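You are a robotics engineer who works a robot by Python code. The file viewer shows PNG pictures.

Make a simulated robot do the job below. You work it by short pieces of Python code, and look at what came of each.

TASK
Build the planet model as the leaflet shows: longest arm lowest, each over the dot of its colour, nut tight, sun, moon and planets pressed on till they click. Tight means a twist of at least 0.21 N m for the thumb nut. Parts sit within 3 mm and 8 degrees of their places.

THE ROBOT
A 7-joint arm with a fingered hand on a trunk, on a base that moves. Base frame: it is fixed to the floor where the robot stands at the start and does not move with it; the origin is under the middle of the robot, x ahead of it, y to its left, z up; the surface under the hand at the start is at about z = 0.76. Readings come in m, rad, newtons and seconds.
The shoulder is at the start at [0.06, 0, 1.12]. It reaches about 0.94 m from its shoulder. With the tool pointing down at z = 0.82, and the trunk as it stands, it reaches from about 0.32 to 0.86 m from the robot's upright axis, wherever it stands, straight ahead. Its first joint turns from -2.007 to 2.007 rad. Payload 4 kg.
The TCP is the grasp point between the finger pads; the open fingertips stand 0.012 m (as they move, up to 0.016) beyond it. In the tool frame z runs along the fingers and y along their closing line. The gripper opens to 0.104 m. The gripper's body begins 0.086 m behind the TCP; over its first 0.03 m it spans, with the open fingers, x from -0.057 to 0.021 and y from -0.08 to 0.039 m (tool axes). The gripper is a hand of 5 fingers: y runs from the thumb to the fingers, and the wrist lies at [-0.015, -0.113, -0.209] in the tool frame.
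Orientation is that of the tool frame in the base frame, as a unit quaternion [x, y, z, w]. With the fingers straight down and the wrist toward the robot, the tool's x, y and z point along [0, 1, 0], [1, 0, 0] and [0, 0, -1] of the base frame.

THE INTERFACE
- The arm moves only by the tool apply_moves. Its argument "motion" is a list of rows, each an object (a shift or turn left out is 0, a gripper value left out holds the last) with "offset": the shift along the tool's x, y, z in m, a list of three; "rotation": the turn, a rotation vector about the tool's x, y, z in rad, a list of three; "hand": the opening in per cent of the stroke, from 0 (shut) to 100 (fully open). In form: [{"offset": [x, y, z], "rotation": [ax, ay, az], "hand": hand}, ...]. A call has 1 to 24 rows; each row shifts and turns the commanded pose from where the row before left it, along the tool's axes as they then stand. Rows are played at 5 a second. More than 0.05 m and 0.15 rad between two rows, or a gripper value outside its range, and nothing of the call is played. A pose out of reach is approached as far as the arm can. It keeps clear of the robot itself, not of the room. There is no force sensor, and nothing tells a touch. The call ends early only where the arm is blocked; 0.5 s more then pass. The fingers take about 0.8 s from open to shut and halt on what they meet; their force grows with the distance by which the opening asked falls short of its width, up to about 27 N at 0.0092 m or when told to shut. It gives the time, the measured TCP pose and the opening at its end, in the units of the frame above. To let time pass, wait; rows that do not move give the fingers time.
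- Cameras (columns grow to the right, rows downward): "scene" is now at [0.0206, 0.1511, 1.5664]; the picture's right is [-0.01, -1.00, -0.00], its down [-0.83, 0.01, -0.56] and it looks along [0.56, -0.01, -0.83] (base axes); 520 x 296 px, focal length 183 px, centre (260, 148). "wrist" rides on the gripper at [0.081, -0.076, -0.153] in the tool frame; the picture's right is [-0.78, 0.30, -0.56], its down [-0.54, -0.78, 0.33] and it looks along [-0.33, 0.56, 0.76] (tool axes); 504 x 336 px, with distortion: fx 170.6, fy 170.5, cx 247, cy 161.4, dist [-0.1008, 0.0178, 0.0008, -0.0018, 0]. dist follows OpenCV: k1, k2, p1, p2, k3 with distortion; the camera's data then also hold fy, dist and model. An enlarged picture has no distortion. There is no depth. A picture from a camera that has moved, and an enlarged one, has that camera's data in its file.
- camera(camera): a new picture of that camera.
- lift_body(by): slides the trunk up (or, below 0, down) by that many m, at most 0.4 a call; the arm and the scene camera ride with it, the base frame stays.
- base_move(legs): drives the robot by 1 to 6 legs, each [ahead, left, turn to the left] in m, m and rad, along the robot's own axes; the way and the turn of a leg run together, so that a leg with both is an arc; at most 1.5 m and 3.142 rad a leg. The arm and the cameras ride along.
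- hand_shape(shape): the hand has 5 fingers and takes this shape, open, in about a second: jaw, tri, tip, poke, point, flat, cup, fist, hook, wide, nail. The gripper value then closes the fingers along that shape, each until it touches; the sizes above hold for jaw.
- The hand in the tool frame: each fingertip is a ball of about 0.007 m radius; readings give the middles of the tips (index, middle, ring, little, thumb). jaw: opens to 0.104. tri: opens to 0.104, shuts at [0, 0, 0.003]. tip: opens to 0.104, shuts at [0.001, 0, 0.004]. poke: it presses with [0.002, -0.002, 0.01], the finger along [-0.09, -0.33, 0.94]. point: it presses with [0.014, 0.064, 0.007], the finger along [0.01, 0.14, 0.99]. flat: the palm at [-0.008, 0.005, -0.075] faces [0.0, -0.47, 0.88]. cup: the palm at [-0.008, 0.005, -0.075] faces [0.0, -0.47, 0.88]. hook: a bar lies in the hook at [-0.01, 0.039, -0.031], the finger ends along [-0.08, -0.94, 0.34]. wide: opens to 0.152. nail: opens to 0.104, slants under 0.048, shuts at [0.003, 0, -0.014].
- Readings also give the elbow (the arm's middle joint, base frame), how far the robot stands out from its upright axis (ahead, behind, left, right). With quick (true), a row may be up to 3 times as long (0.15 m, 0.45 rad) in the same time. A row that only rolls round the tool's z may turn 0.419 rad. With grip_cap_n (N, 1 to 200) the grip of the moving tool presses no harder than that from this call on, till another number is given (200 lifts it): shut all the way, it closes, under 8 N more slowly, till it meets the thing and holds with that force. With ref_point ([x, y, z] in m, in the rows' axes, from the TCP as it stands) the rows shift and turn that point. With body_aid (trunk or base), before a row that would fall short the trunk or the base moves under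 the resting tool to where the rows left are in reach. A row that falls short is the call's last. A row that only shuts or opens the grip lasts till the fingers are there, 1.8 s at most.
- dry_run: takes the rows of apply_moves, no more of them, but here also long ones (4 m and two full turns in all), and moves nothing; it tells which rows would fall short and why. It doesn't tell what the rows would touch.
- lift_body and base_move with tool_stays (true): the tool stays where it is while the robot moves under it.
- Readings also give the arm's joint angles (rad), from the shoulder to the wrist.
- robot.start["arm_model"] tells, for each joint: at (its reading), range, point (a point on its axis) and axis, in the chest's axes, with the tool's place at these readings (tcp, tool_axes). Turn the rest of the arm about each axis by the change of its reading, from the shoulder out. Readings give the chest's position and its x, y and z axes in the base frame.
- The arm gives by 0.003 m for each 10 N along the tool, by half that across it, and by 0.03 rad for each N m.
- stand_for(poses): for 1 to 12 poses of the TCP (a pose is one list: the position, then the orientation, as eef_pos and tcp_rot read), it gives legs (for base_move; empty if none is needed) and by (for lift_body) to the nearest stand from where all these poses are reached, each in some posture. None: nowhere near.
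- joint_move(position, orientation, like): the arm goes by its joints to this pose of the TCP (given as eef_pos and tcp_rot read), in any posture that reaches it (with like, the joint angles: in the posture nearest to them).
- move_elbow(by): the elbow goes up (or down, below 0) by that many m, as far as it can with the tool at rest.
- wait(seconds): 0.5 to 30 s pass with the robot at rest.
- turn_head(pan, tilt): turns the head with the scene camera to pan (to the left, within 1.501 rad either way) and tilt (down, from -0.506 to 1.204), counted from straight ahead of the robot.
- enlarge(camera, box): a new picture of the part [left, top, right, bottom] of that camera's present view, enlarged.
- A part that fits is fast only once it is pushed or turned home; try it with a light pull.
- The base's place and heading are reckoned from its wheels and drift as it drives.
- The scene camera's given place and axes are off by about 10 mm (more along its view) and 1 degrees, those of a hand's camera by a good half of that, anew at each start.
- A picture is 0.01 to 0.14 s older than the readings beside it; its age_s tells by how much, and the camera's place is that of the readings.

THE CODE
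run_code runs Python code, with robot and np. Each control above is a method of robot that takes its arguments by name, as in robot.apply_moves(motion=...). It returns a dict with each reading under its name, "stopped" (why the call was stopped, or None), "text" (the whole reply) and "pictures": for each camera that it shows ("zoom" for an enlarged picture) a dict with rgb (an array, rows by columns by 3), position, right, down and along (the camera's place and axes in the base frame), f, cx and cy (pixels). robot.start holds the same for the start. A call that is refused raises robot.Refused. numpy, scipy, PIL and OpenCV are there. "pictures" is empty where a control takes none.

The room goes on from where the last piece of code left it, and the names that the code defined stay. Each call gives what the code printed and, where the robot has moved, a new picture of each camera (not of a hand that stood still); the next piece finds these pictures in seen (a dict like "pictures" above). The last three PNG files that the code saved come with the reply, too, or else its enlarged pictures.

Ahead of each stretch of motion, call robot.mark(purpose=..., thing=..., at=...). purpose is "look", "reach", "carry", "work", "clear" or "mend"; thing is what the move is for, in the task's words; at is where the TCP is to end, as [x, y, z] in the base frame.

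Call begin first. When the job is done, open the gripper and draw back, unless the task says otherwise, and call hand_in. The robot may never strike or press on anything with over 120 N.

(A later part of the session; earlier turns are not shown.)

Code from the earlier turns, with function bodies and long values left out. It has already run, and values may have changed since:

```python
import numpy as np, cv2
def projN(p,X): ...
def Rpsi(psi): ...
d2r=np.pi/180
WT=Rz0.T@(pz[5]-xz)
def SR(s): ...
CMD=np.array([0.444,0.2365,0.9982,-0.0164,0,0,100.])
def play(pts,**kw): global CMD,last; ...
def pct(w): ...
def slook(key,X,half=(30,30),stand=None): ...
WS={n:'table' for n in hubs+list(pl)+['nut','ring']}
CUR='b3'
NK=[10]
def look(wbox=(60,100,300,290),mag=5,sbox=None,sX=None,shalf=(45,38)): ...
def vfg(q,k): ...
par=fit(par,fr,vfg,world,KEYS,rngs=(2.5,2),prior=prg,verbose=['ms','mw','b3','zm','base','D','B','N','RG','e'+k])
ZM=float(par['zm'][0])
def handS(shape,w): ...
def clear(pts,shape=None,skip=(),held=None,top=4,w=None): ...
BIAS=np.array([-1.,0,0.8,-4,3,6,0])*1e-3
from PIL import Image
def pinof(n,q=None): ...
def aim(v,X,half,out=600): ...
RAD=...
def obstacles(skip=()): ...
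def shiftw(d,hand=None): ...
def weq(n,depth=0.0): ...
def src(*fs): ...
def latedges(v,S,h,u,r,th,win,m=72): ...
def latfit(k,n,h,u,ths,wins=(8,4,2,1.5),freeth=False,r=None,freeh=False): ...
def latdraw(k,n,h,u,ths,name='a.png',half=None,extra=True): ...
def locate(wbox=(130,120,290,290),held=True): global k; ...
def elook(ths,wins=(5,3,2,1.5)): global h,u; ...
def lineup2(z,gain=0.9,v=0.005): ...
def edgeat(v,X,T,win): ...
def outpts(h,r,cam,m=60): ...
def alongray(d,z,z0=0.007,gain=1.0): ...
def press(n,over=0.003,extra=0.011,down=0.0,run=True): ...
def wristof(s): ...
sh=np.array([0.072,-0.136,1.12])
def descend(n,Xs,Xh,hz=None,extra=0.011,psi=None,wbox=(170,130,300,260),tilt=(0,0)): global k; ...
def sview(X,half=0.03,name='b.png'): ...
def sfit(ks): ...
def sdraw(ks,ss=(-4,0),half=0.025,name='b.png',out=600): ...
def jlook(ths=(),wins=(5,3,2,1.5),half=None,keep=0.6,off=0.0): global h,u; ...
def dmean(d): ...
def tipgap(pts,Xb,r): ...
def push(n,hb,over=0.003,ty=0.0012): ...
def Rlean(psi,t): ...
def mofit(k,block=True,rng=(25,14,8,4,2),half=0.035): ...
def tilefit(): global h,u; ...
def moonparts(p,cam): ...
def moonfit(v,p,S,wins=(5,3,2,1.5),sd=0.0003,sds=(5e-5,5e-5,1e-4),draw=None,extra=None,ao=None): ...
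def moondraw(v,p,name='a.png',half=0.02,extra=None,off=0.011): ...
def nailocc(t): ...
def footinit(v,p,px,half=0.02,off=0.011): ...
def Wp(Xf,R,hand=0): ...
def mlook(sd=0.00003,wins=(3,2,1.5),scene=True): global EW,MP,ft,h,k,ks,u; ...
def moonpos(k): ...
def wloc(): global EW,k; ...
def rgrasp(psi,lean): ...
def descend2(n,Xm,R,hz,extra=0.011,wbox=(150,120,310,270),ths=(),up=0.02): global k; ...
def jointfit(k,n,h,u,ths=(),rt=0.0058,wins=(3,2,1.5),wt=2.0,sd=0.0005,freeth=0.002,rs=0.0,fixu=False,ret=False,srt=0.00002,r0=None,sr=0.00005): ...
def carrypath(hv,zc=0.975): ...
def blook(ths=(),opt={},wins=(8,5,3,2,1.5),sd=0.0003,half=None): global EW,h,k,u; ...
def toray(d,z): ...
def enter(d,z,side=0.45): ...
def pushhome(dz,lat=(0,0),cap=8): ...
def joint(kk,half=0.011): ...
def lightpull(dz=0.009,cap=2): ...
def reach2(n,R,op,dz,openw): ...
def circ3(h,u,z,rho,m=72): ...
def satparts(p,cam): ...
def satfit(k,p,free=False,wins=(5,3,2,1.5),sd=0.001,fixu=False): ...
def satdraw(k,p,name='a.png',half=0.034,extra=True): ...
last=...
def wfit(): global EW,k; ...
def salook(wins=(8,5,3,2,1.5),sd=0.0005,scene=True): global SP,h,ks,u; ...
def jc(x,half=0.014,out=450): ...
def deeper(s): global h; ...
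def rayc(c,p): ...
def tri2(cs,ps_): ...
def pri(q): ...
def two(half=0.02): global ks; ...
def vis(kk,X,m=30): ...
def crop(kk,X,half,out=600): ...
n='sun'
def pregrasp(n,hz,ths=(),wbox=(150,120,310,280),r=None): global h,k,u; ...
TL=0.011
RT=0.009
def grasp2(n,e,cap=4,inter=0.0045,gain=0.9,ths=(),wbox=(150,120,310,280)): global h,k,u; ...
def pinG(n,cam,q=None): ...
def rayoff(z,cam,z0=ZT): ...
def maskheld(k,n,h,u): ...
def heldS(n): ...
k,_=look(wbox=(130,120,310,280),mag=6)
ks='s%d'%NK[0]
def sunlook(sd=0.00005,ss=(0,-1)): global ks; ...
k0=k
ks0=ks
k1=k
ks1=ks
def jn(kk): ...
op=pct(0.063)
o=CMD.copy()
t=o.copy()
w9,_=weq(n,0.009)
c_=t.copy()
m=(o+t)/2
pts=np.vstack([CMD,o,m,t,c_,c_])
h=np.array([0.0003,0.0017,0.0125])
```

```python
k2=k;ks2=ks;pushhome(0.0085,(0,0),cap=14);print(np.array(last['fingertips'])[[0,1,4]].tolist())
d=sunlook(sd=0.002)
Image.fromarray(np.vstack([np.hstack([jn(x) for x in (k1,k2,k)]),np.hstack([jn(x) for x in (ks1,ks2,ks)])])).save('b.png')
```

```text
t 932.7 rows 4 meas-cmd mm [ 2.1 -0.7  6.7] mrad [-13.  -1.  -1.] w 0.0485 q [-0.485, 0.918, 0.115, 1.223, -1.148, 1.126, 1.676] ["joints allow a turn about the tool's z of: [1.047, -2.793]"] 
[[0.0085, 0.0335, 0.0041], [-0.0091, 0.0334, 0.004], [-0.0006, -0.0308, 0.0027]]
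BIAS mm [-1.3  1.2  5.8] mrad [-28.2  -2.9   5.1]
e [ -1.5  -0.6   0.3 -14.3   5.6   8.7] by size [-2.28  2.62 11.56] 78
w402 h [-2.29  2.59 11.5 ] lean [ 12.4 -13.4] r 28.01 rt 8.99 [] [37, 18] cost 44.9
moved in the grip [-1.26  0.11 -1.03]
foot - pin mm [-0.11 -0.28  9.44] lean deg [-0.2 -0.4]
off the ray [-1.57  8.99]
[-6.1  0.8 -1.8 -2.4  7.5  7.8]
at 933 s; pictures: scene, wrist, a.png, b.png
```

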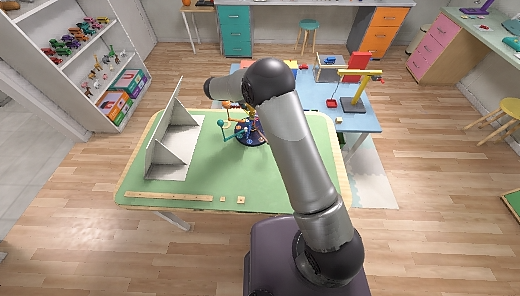

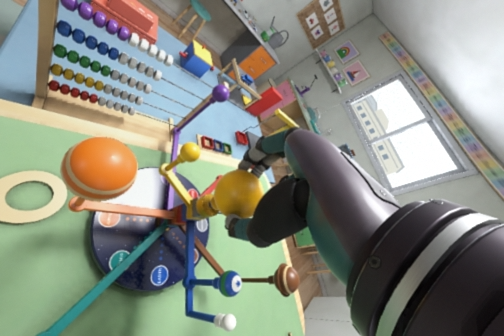

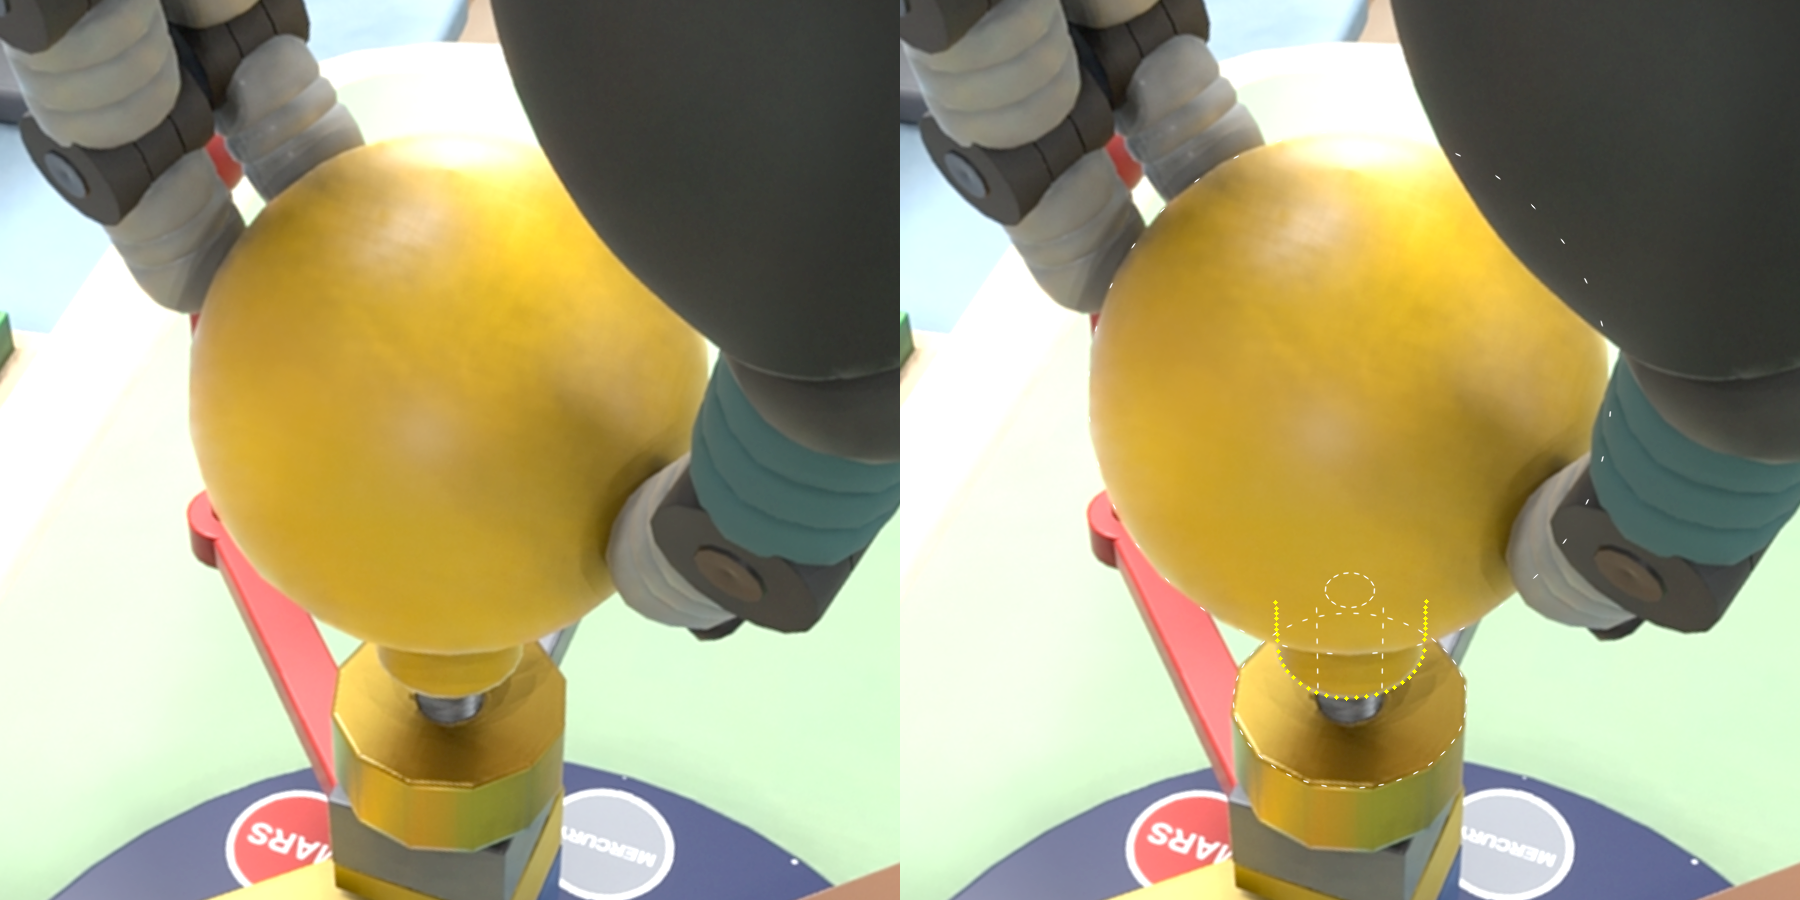

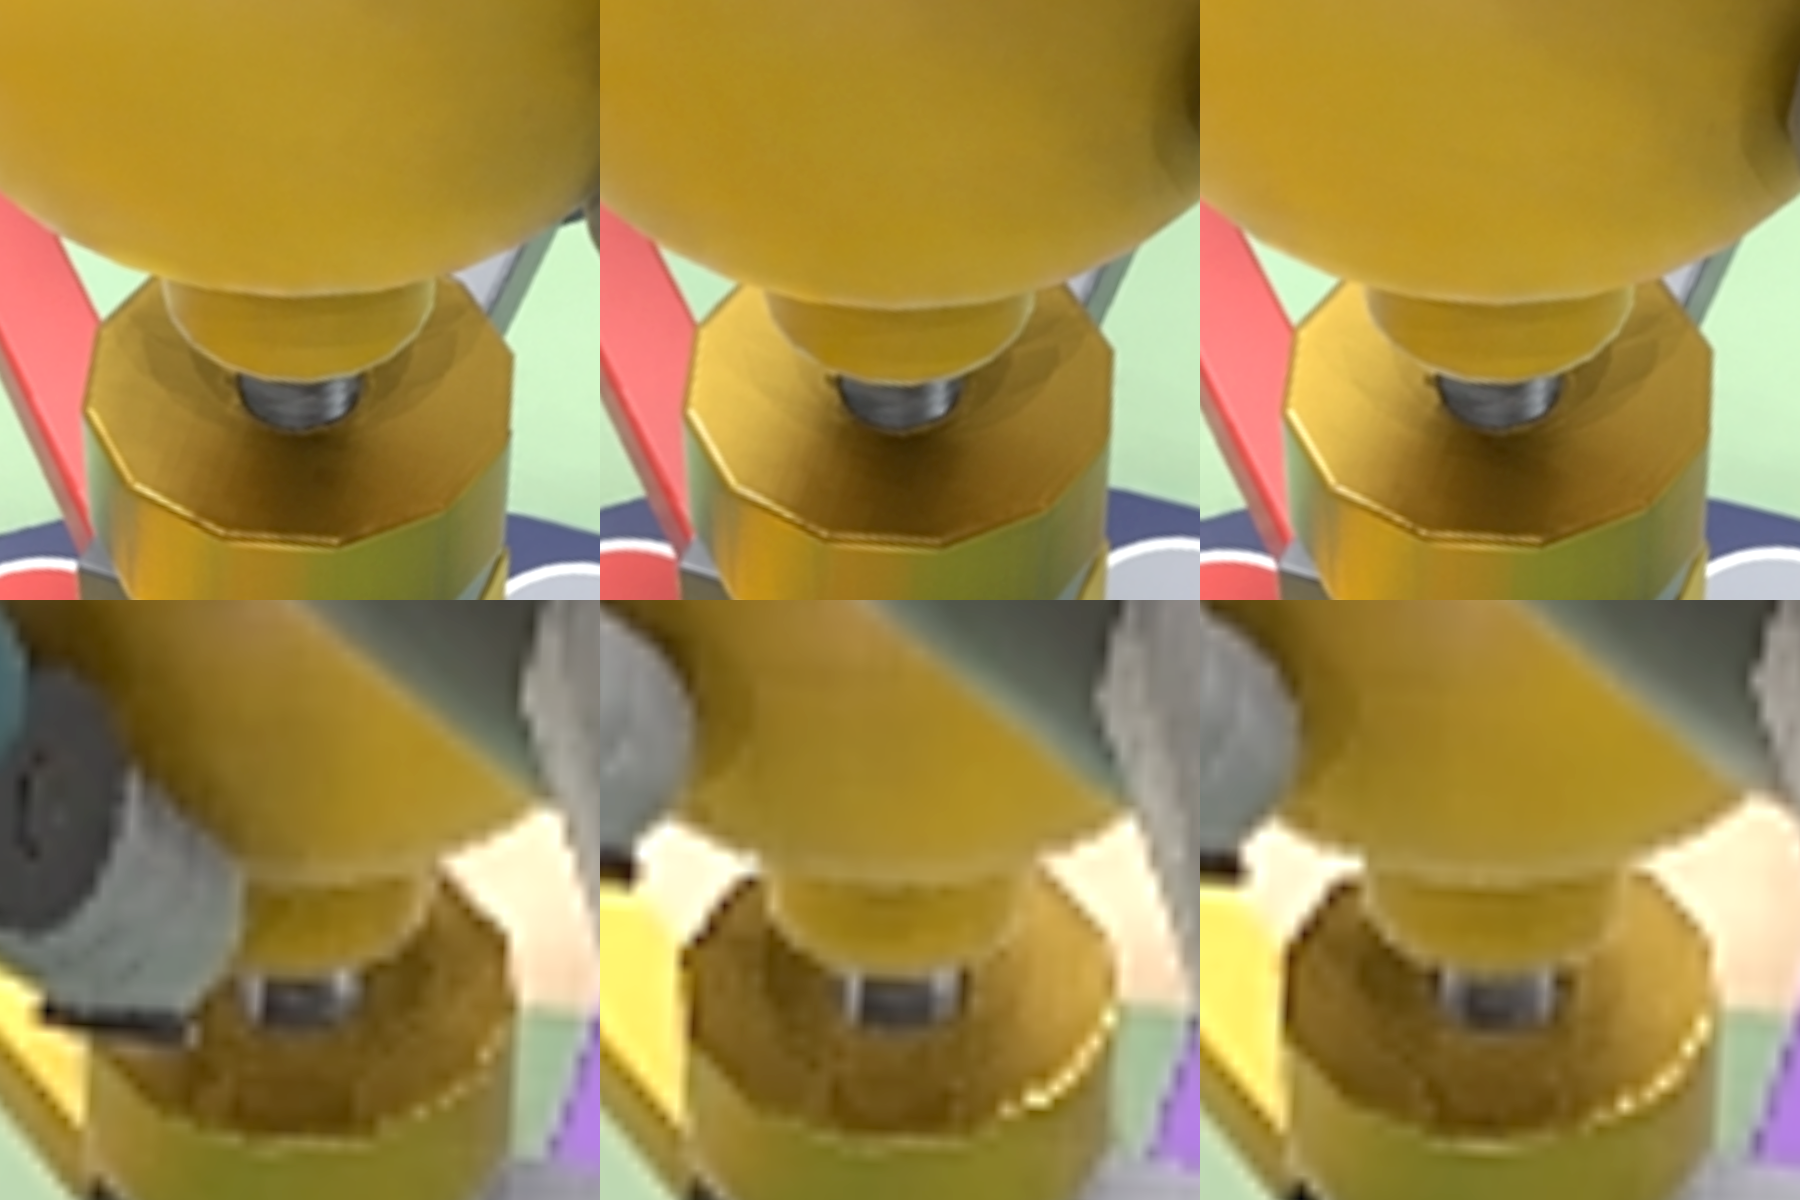

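```python
play(np.vstack([CMD]+[shiftw([0,0,z]) for z in (0.003,0.006,0.0085,0.0103,0.012)]),grip_cap_n=1.5);print(np.array(last['fingertips'])[[0,1,4]].tolist())
k3=k;ks3=ks;d=sunlook(sd=0.002)
Image.fromarray(np.vstack([np.hstack([jn(x) for x in (k2,k3,k)]),np.hstack([jn(x) for x in (ks2,ks3,ks)])])).save('b.png')
```

```text
t 934.4 rows 5 meas-cmd mm [ 1.1 -2.4 -0.2] mrad [-8. -0.  6.] w 0.0495 q [-0.48, 0.902, 0.117, 1.23, -1.14, 1.126, 1.658] ["joints allow a turn about the tool's z of: [1.047, -2.793]"] 
[[0.009, 0.0327, 0.0044], [-0.0086, 0.0322, 0.0039], [0.0013, -0.0332, 0.0028]]
BIAS mm [-1.3 -0.2 -1.3] mrad [-24.3  -0.3  11.4]
e [ -1.7  -0.8  -1.7 -15.5   4.3   8.6] by size [-0.24  0.88 15.78] 79
w404 h [-0.31  0.97 15.94] lean [ 12.6 -13.1] r 28.00 rt 8.99 [] [36, 17] cost 40.5
moved in the grip [ 1.97 -1.61  4.43]
foot - pin mm [-0.13 -0.48  9.25] lean deg [-0.3 -0.3]
off the ray [-1.53  8.55]
[-6.2  1.1 -1.6 -2.   7.6  8. ]
at 934 s; pictures: scene, wrist, a.png, b.png
```

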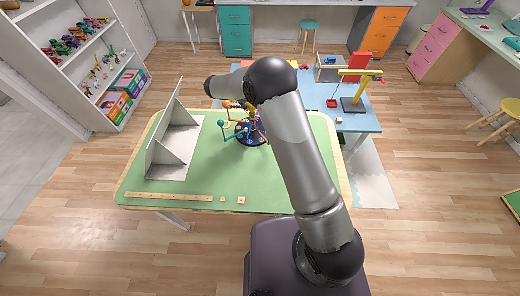

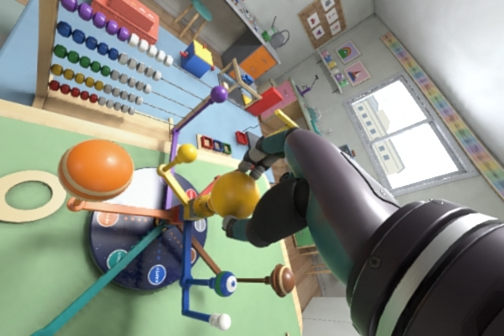

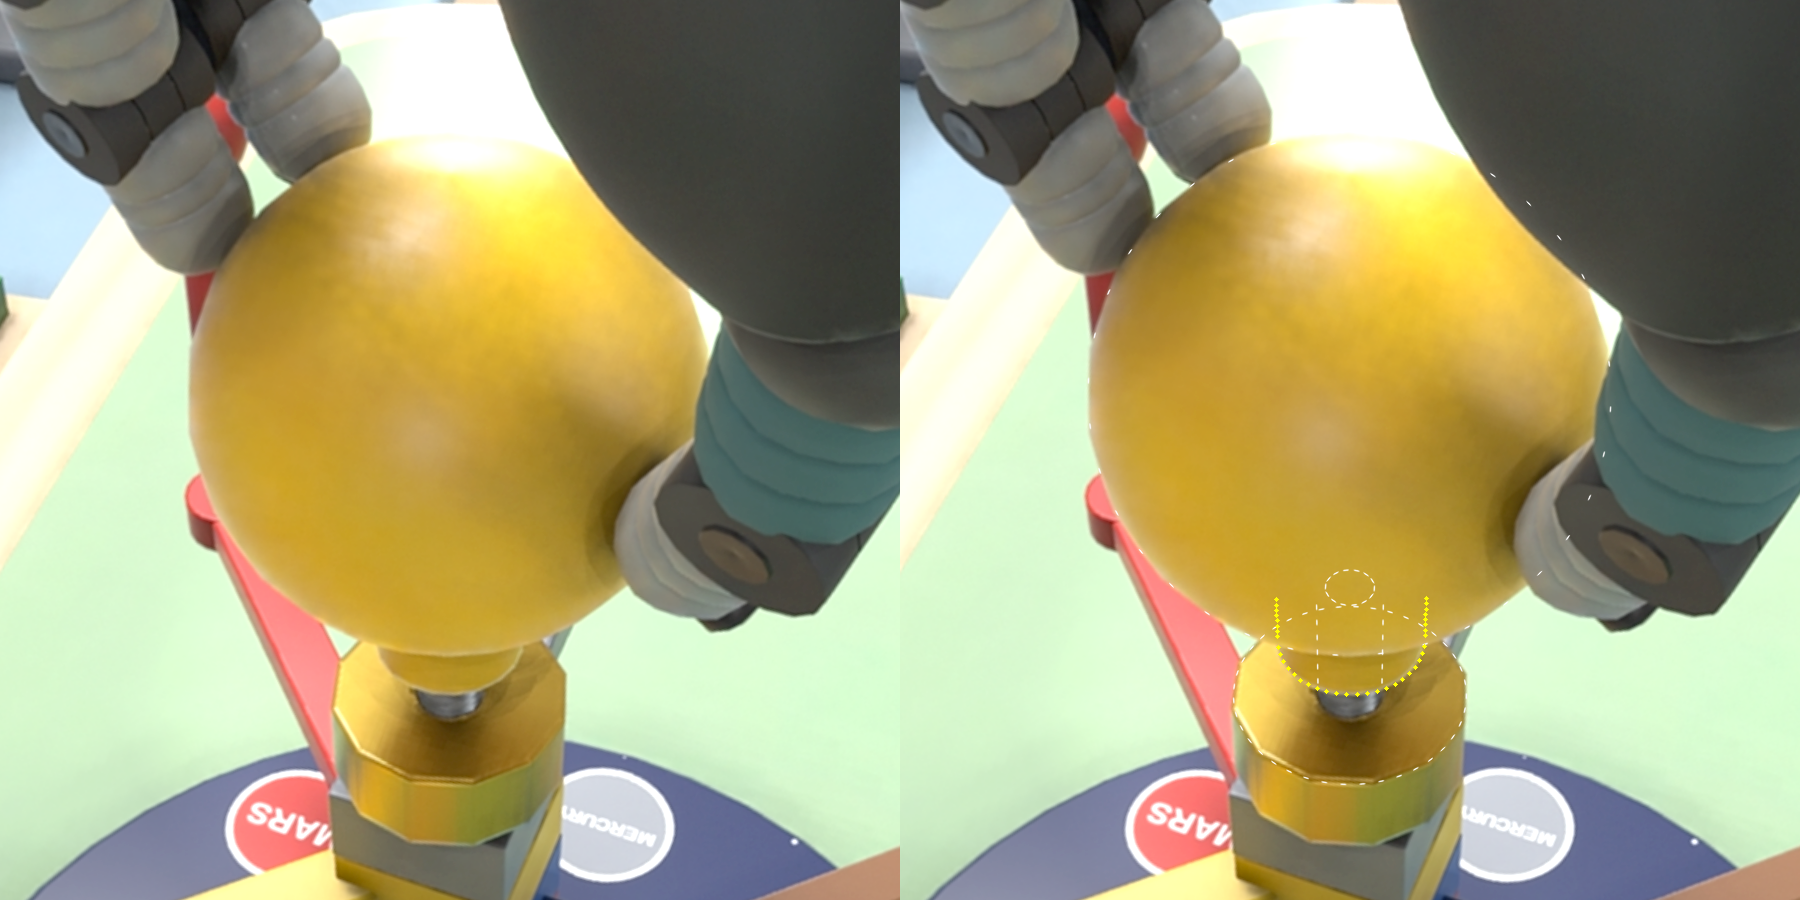

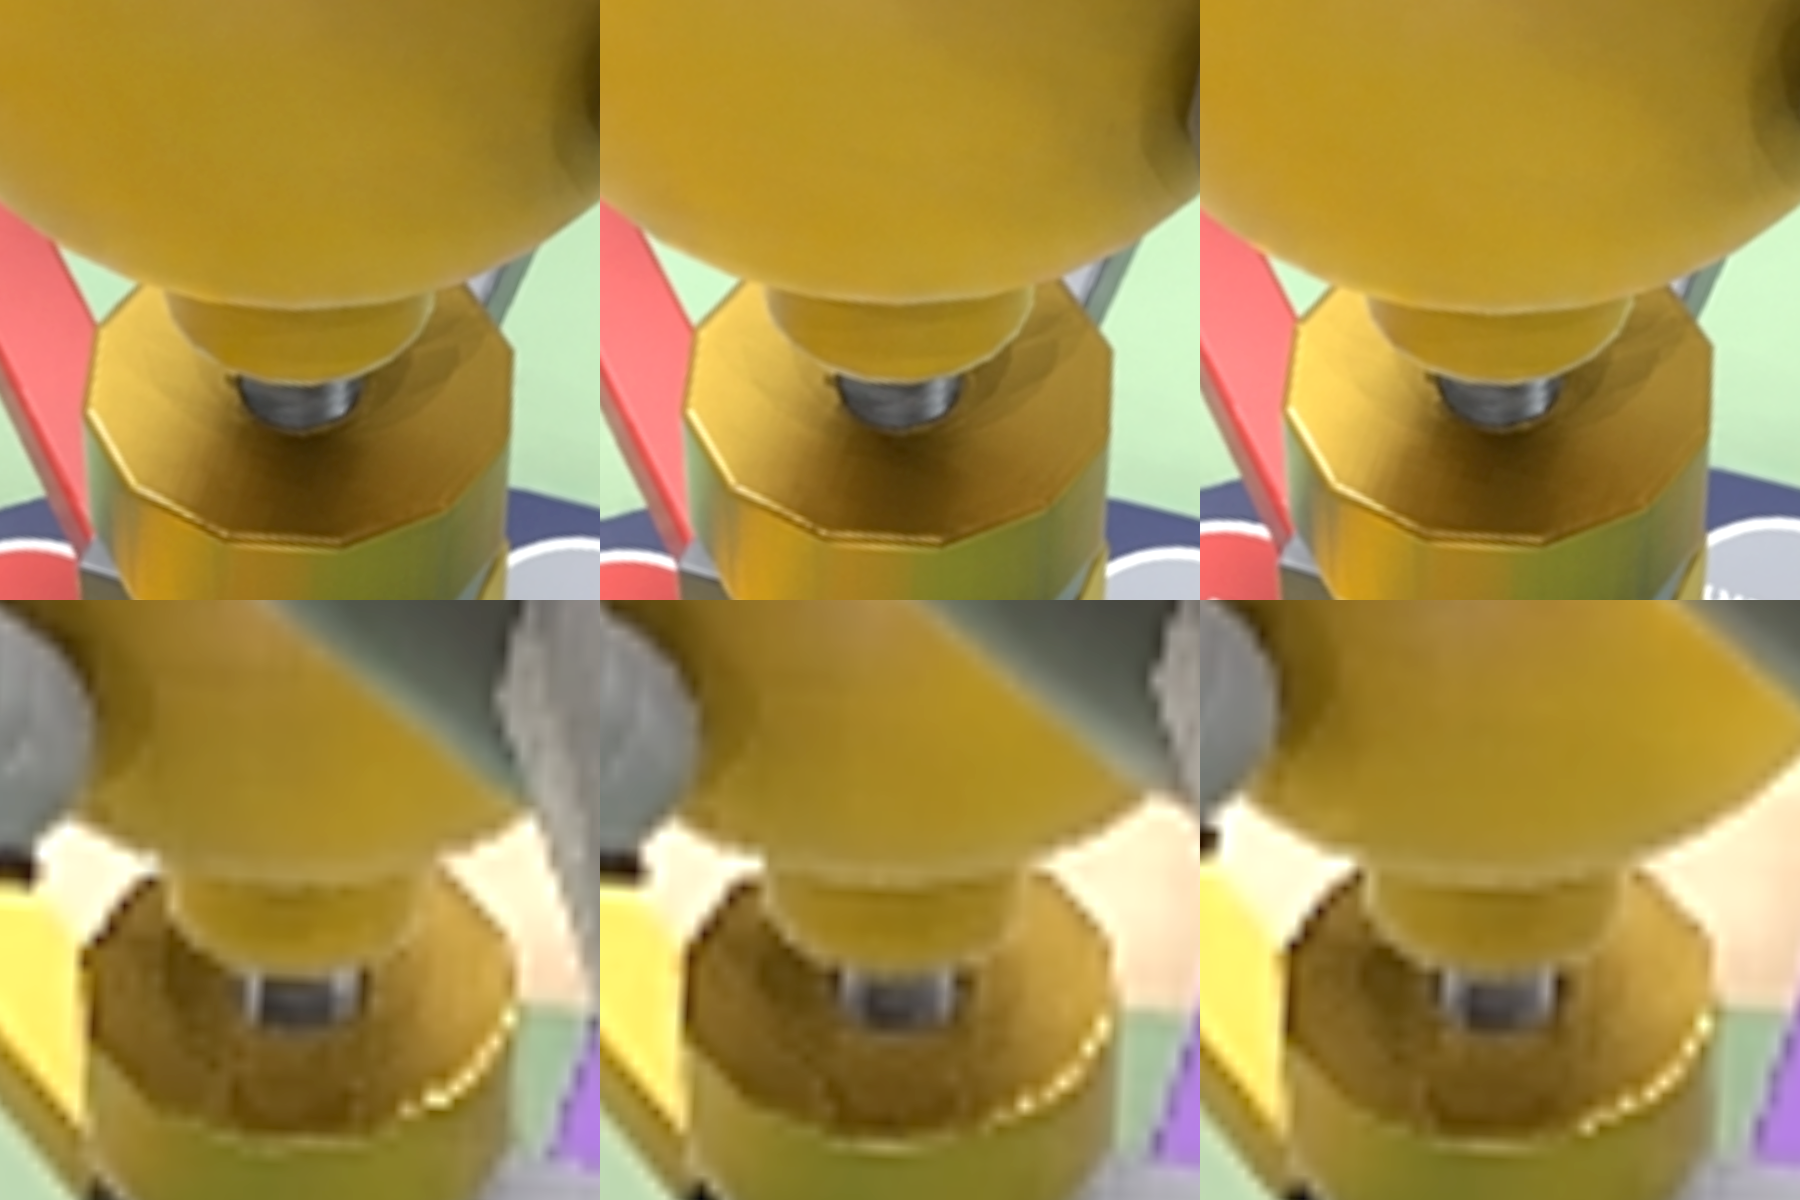

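```python
w,_=weq(n);o=CMD.copy();o[6]=pct(w+0.005)
t=o.copy();t[:3]+=SR(CMD)@(h-[0.0005,0.0018,0.003]);c_=t.copy();c_[6]=pct(w-0.008)
play(np.vstack([CMD,o,(o+t)/2,t,c_,c_]),grip_cap_n=2.5);print(np.array(last['fingertips'])[[0,1,4]].tolist())
h=np.array([0.0005,0.0018,0.003]);d=blook((),{'rt':RT},half=0.05,sd=0.002);k3=k
play(np.vstack([CMD]+[shiftw([0,0,z]) for z in (0.0014,0.0028,0.004)]));print(np.array(last['fingertips'])[[0,1,4]].tolist())
ks3=ks;d=sunlook(sd=0.002)
Image.fromarray(np.vstack([np.hstack([jn(x) for x in (k2,k3,k)]),np.hstack([jn(x) for x in (ks2,ks3,ks)])])).save('b.png')
```

```text
t 937.4 rows 5 meas-cmd mm [ 1.1 -3.  -1.9] mrad [-10.   0.   4.] w 0.0516 q [-0.48, 0.913, 0.108, 1.248, -1.15, 1.105, 1.684] ["joints allow a turn about the tool's z of: [1.047, -2.793]"] 
[[0.0089, 0.0338, 0.004], [-0.0086, 0.0322, 0.0039], [0.0006, -0.0341, 0.0027]]
BIAS mm [-1.8 -0.6 -0.7] mrad [-23.1  -2.   10.3]
e [ -0.1  -0.1  -3.5 -15.2   3.1   5.6] by size [1.49 1.55 3.31] 83
w406 h [1.44 1.56 3.31] lean [ 12.9 -13.1] r 27.99 rt 9.01 [] [36, 19] cost 34.3
moved in the grip [ 0.94 -0.24  0.31]
foot - pin mm [-0.01 -0.09  9.36] lean deg [-0.2 -0.2]
off the ray [-1.59  9.27]
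t 946.6 rows 3 meas-cmd mm [ 0.7 -2.9 -2.1] mrad [-11.   2.   5.] w 0.0513 q [-0.48, 0.906, 0.108, 1.251, -1.147, 1.107, 1.679] ["joints allow a turn about the tool's z of: [1.047, -2.793]"] 
[[0.0108, 0.0339, 0.0039], [-0.0086, 0.0322, 0.0039], [0.0007, -0.0334, 0.0033]]
BIAS mm [-2.7 -0.7 -2.3] mrad [-22.4  -1.6  11.9]
e [ -1.9  -0.4  -2.4 -12.9   4.7   6.4] by size [2.69 1.64 5.46] 80
w407 h [2.64 1.69 5.53] lean [ 12.9 -13. ] r 27.99 rt 9.00 [] [36, 16] cost 31.1
moved in the grip [1.2  0.13 2.22]
foot - pin mm [-0.03 -0.05  9.39] lean deg [-0.2 -0.2]
off the ray [-1.63  9.13]
[-6.3  0.9 -1.4 -2.1  7.7  8. ]
at 947 s; pictures: scene, wrist, a.png, b.png
```

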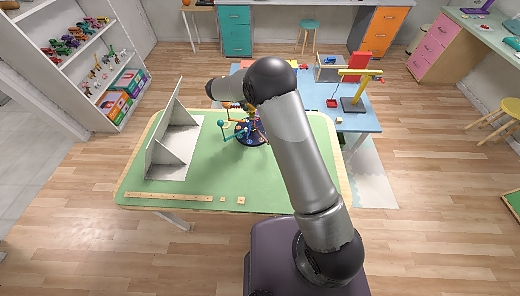

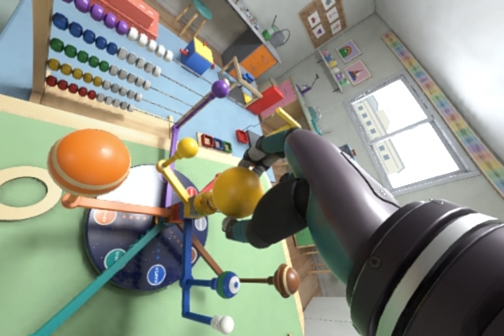

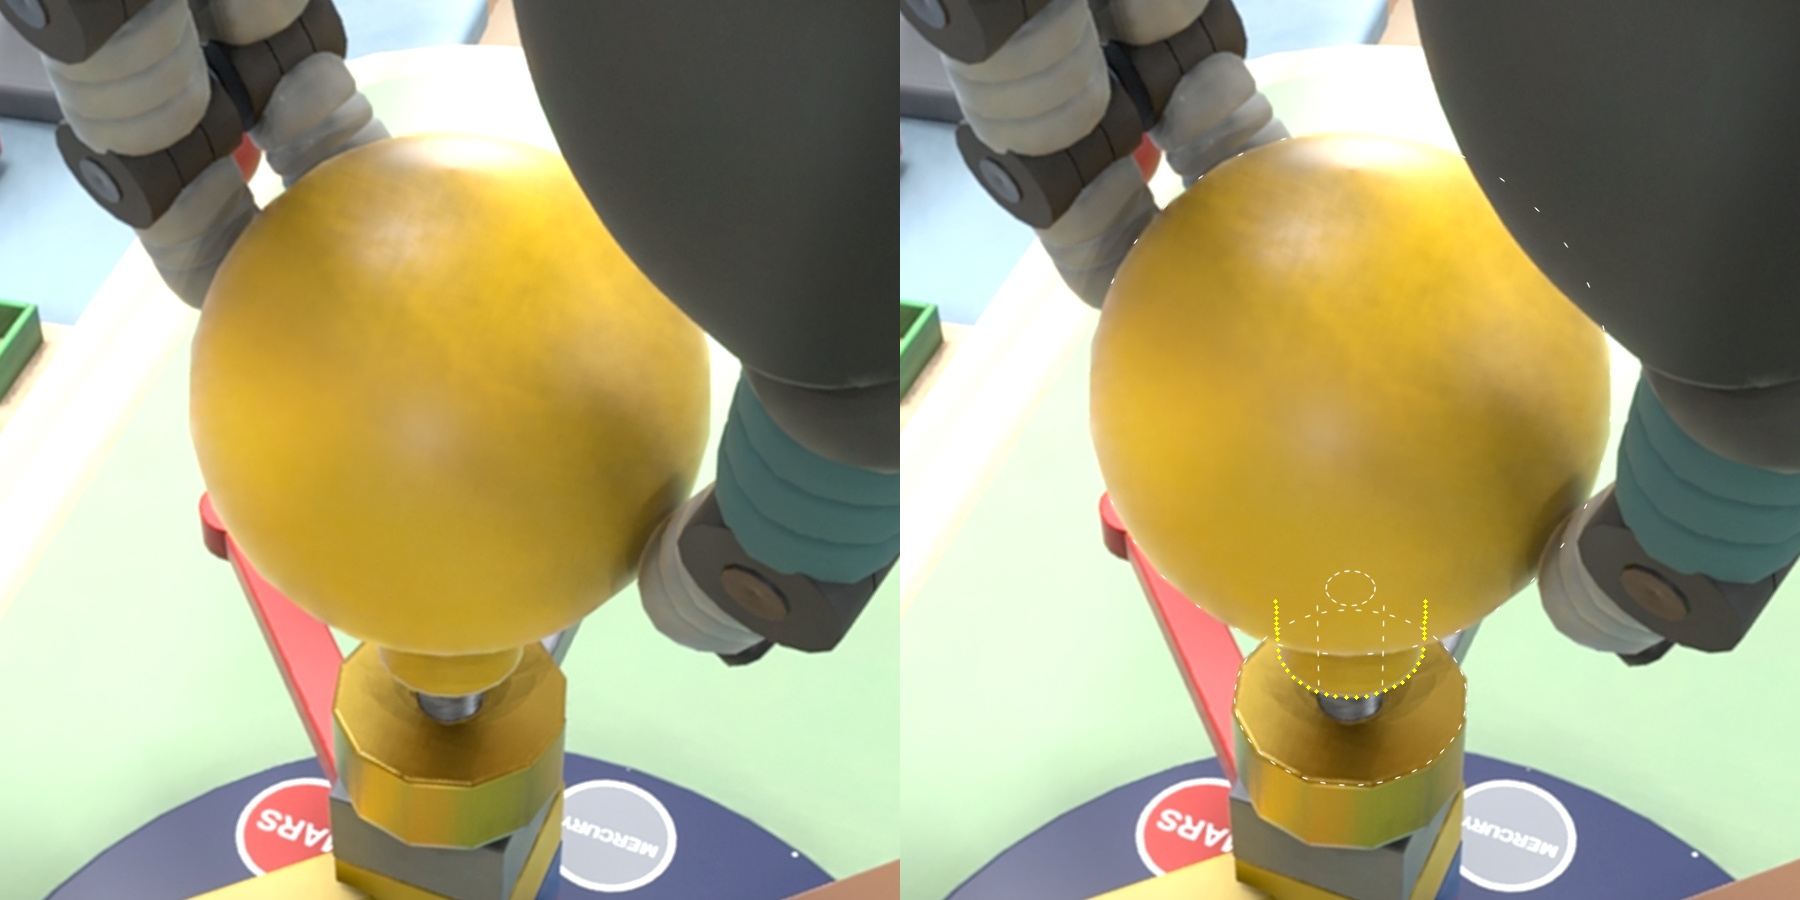

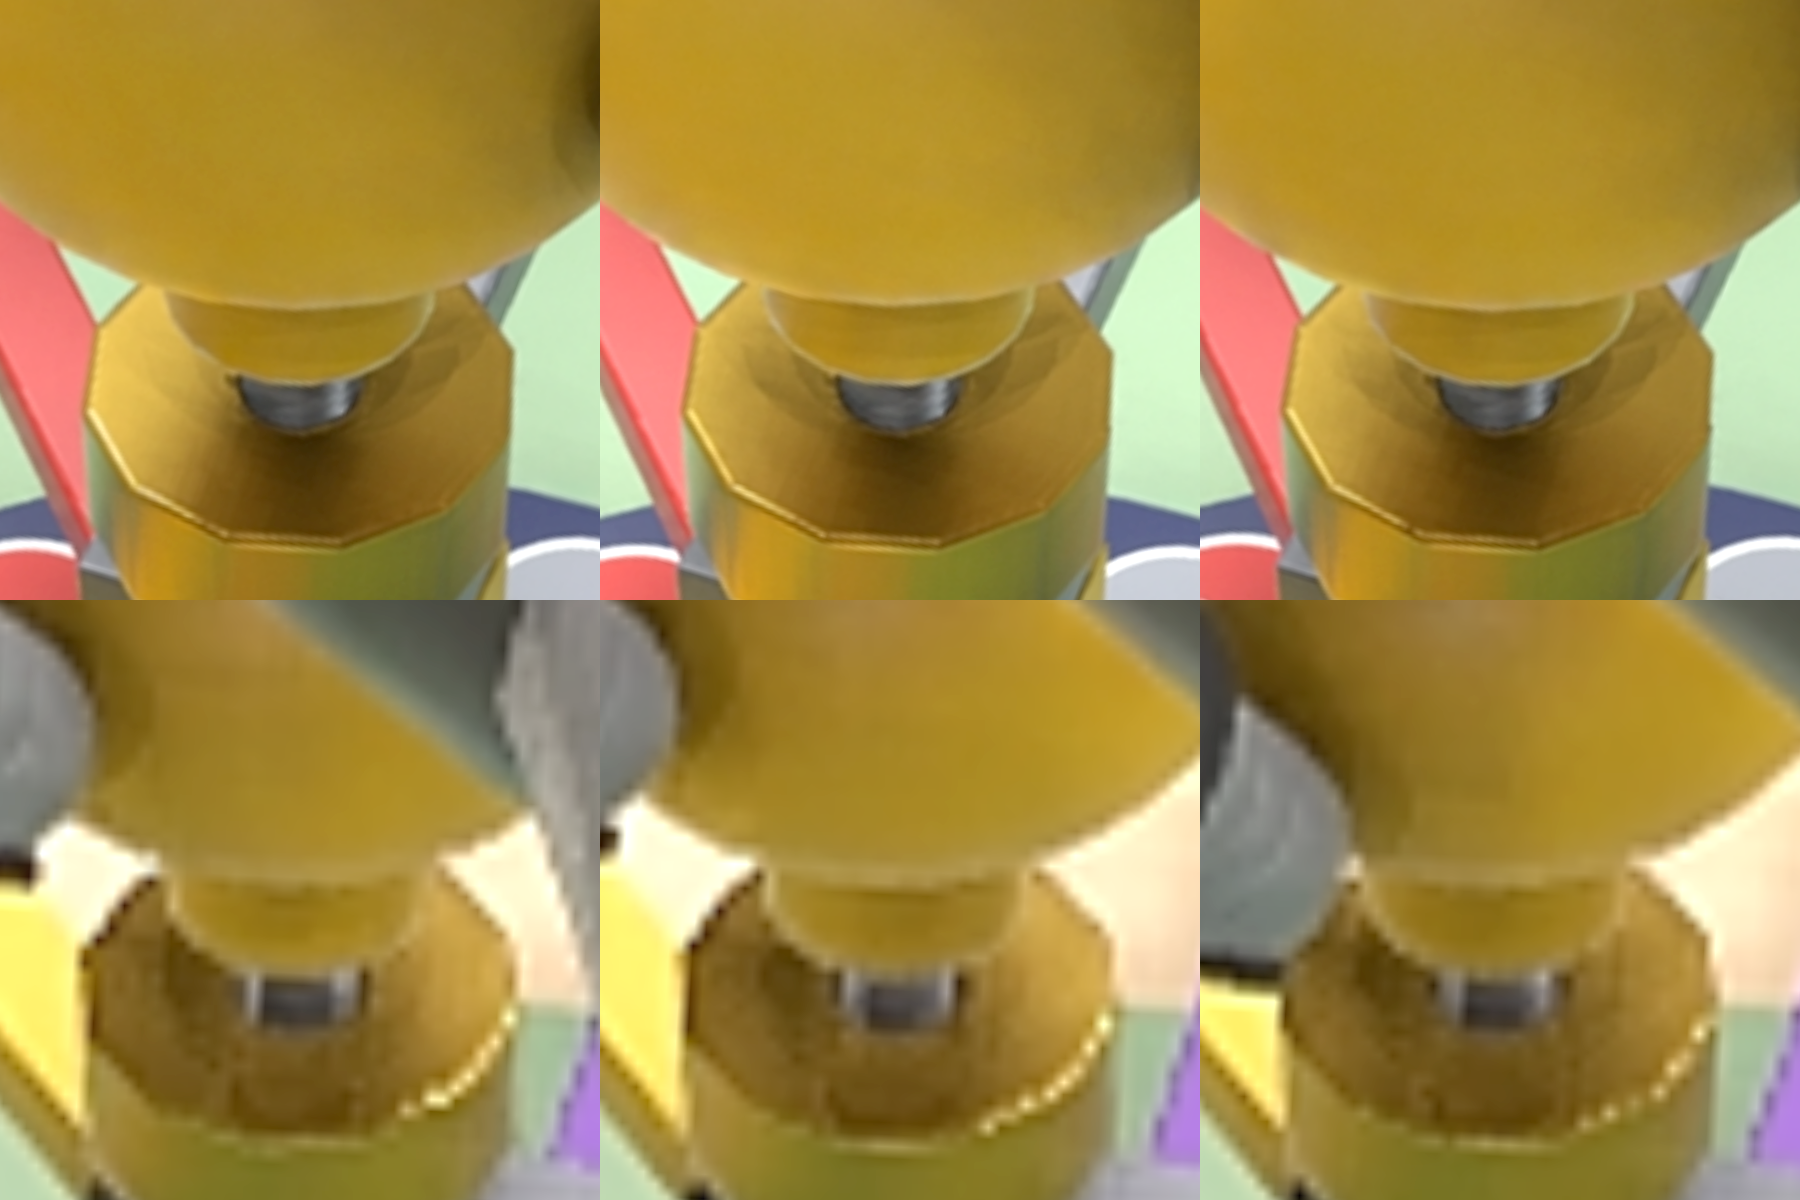

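```python
WS['sun']='on';par['sun']=np.r_[pinof('sun')+[0,0,0.0094+RAD['sun']+TL],RAD['sun']]
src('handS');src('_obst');print(par['RG'],par['zm'],ZM)
O=obstacles(skip=('ring',));print(list(O))
Xr=np.r_[par['ring'][:2],ZM]
def hcl(X,R,shape,w,O,up=(0,)):
    best=(1,'')
    for hk,H in handS(shape,w).items():
        for z in up:
            Xw=H[:,:3]@R.T+X+[0,0,z]
            for ok,Ob in O.items():
                dd=(np.linalg.norm(Xw[:,None]-Ob[None,:,:3],axis=2)-H[:,3:]-Ob[None,:,3]).min()
                if dd<best[0]: best=(dd,hk+'-'+ok)
    return int(best[0]*1e3),best[1]
for p_ in range(-135,181,15):
    R=Rpsi(p_*d2r);X=Xr+[0,0,0.0105];print(p_,hcl(X,R,'tri',0.076,O),round(np.linalg.norm(X+R@WT-sh),3))
```

```text
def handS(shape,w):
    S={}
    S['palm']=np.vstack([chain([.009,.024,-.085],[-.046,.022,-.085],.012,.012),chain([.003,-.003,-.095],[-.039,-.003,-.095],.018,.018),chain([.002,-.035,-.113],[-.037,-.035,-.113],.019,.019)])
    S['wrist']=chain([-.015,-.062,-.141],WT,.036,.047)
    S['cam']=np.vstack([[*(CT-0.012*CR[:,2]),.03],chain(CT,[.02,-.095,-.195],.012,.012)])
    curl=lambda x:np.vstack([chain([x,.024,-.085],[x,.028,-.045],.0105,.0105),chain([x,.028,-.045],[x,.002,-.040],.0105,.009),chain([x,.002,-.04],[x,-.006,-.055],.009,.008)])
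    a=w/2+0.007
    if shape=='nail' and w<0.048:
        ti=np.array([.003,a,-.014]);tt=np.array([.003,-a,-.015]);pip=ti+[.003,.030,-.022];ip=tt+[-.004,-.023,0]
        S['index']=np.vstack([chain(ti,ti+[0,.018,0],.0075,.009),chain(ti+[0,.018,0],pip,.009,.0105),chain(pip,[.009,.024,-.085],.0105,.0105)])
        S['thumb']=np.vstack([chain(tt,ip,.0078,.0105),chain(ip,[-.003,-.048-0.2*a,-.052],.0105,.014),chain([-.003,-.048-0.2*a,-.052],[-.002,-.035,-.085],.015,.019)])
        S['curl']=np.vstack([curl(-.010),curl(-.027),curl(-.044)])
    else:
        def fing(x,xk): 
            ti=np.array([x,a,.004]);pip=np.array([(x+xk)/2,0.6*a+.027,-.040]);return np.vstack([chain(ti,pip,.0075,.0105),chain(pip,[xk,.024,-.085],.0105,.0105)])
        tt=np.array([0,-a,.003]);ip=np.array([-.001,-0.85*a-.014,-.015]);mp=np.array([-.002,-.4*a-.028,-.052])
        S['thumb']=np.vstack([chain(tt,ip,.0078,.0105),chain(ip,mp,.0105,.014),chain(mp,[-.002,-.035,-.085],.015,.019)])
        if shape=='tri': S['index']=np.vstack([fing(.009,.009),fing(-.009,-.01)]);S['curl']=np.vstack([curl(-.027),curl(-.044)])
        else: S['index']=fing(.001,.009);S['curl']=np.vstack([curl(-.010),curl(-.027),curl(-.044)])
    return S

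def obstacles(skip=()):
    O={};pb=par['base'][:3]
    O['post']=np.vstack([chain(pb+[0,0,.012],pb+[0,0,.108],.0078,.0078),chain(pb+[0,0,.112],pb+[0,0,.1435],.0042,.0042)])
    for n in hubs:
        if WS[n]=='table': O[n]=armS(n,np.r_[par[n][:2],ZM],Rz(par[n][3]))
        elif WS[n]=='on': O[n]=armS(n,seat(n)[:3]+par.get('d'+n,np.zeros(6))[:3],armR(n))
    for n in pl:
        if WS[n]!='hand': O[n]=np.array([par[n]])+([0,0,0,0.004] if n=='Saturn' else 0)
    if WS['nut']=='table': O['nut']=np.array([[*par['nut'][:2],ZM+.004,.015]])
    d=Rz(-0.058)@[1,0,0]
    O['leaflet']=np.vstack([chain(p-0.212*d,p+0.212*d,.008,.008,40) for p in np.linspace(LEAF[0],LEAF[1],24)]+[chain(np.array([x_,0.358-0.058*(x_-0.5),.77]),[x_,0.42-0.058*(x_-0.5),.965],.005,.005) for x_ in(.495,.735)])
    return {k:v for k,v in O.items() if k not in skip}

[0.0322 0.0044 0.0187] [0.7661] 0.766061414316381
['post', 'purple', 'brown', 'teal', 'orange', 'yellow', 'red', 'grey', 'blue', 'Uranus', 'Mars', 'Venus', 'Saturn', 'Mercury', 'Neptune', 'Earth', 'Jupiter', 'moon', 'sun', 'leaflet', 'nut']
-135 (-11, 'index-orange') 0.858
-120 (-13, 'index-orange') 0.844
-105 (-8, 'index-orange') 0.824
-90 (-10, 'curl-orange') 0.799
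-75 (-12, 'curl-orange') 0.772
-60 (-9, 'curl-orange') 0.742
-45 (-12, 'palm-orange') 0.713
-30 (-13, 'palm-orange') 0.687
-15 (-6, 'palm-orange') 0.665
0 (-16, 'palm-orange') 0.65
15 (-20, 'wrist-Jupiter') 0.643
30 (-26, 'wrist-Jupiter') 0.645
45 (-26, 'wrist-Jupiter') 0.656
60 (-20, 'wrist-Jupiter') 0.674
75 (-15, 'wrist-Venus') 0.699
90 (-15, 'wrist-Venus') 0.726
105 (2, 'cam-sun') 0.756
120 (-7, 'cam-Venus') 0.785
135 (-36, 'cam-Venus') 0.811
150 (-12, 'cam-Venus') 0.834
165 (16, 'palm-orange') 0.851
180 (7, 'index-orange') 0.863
at 947 s; pictures: none, as the robot has not moved
```

```python
NK[0]+=1;ks='s%d'%NK[0];slook(ks,np.array([0.64,0.22,0.77]),(55,50),CUR);sfit(ks)
kr,_=look(wbox=(0,60,200,330),mag=5);par['e'+kr]=par['e'+k].copy()
def topview(kk,x0,x1,y0,y1,z,res=0.0005):
    v=vfg(par,kk);xs=np.arange(x1,x0,-res);ys=np.arange(y1,y0,-res);G_=np.stack(np.broadcast_arrays(xs[:,None],ys[None,:],np.full((1,1),z)),-1)
    uv=projN(v,G_.reshape(-1,3)).reshape(len(xs),len(ys),2).astype(np.float32);I=cv2.remap(v['rgb'],uv[...,0],uv[...,1],cv2.INTER_LINEAR)
    for x in np.arange(np.ceil(x0/0.05)*0.05,x1,0.05): r_=int((x1-x)/res);cv2.line(I,(0,r_),(len(ys),r_),(255,0,0),1);cv2.putText(I,'%.2f'%x,(2,r_-3),0,0.5,(255,0,0),1)
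    for y in np.arange(np.ceil(y0/0.05)*0.05,y1,0.05): c_=int((y1-y)/res);cv2.line(I,(c_,0),(c_,len(xs)),(255,0,0),1);cv2.putText(I,'%.2f'%y,(c_+2,14),0,0.5,(255,0,0),1)
    cv2.circle(I,(int((y1-par['ring'][1])/res),int((x1-par['ring'][0])/res)),int(0.0322/res),(0,0,255),1);return I
Image.fromarray(np.hstack([topview(x,0.38,0.88,0.04,0.44,ZM+0.004) for x in (ks,kr)])).save('a.png')
```

```text
[-5.7  1.  -1.9 -2.1  7.2  7.8]
at 947 s; pictures: a.png
```

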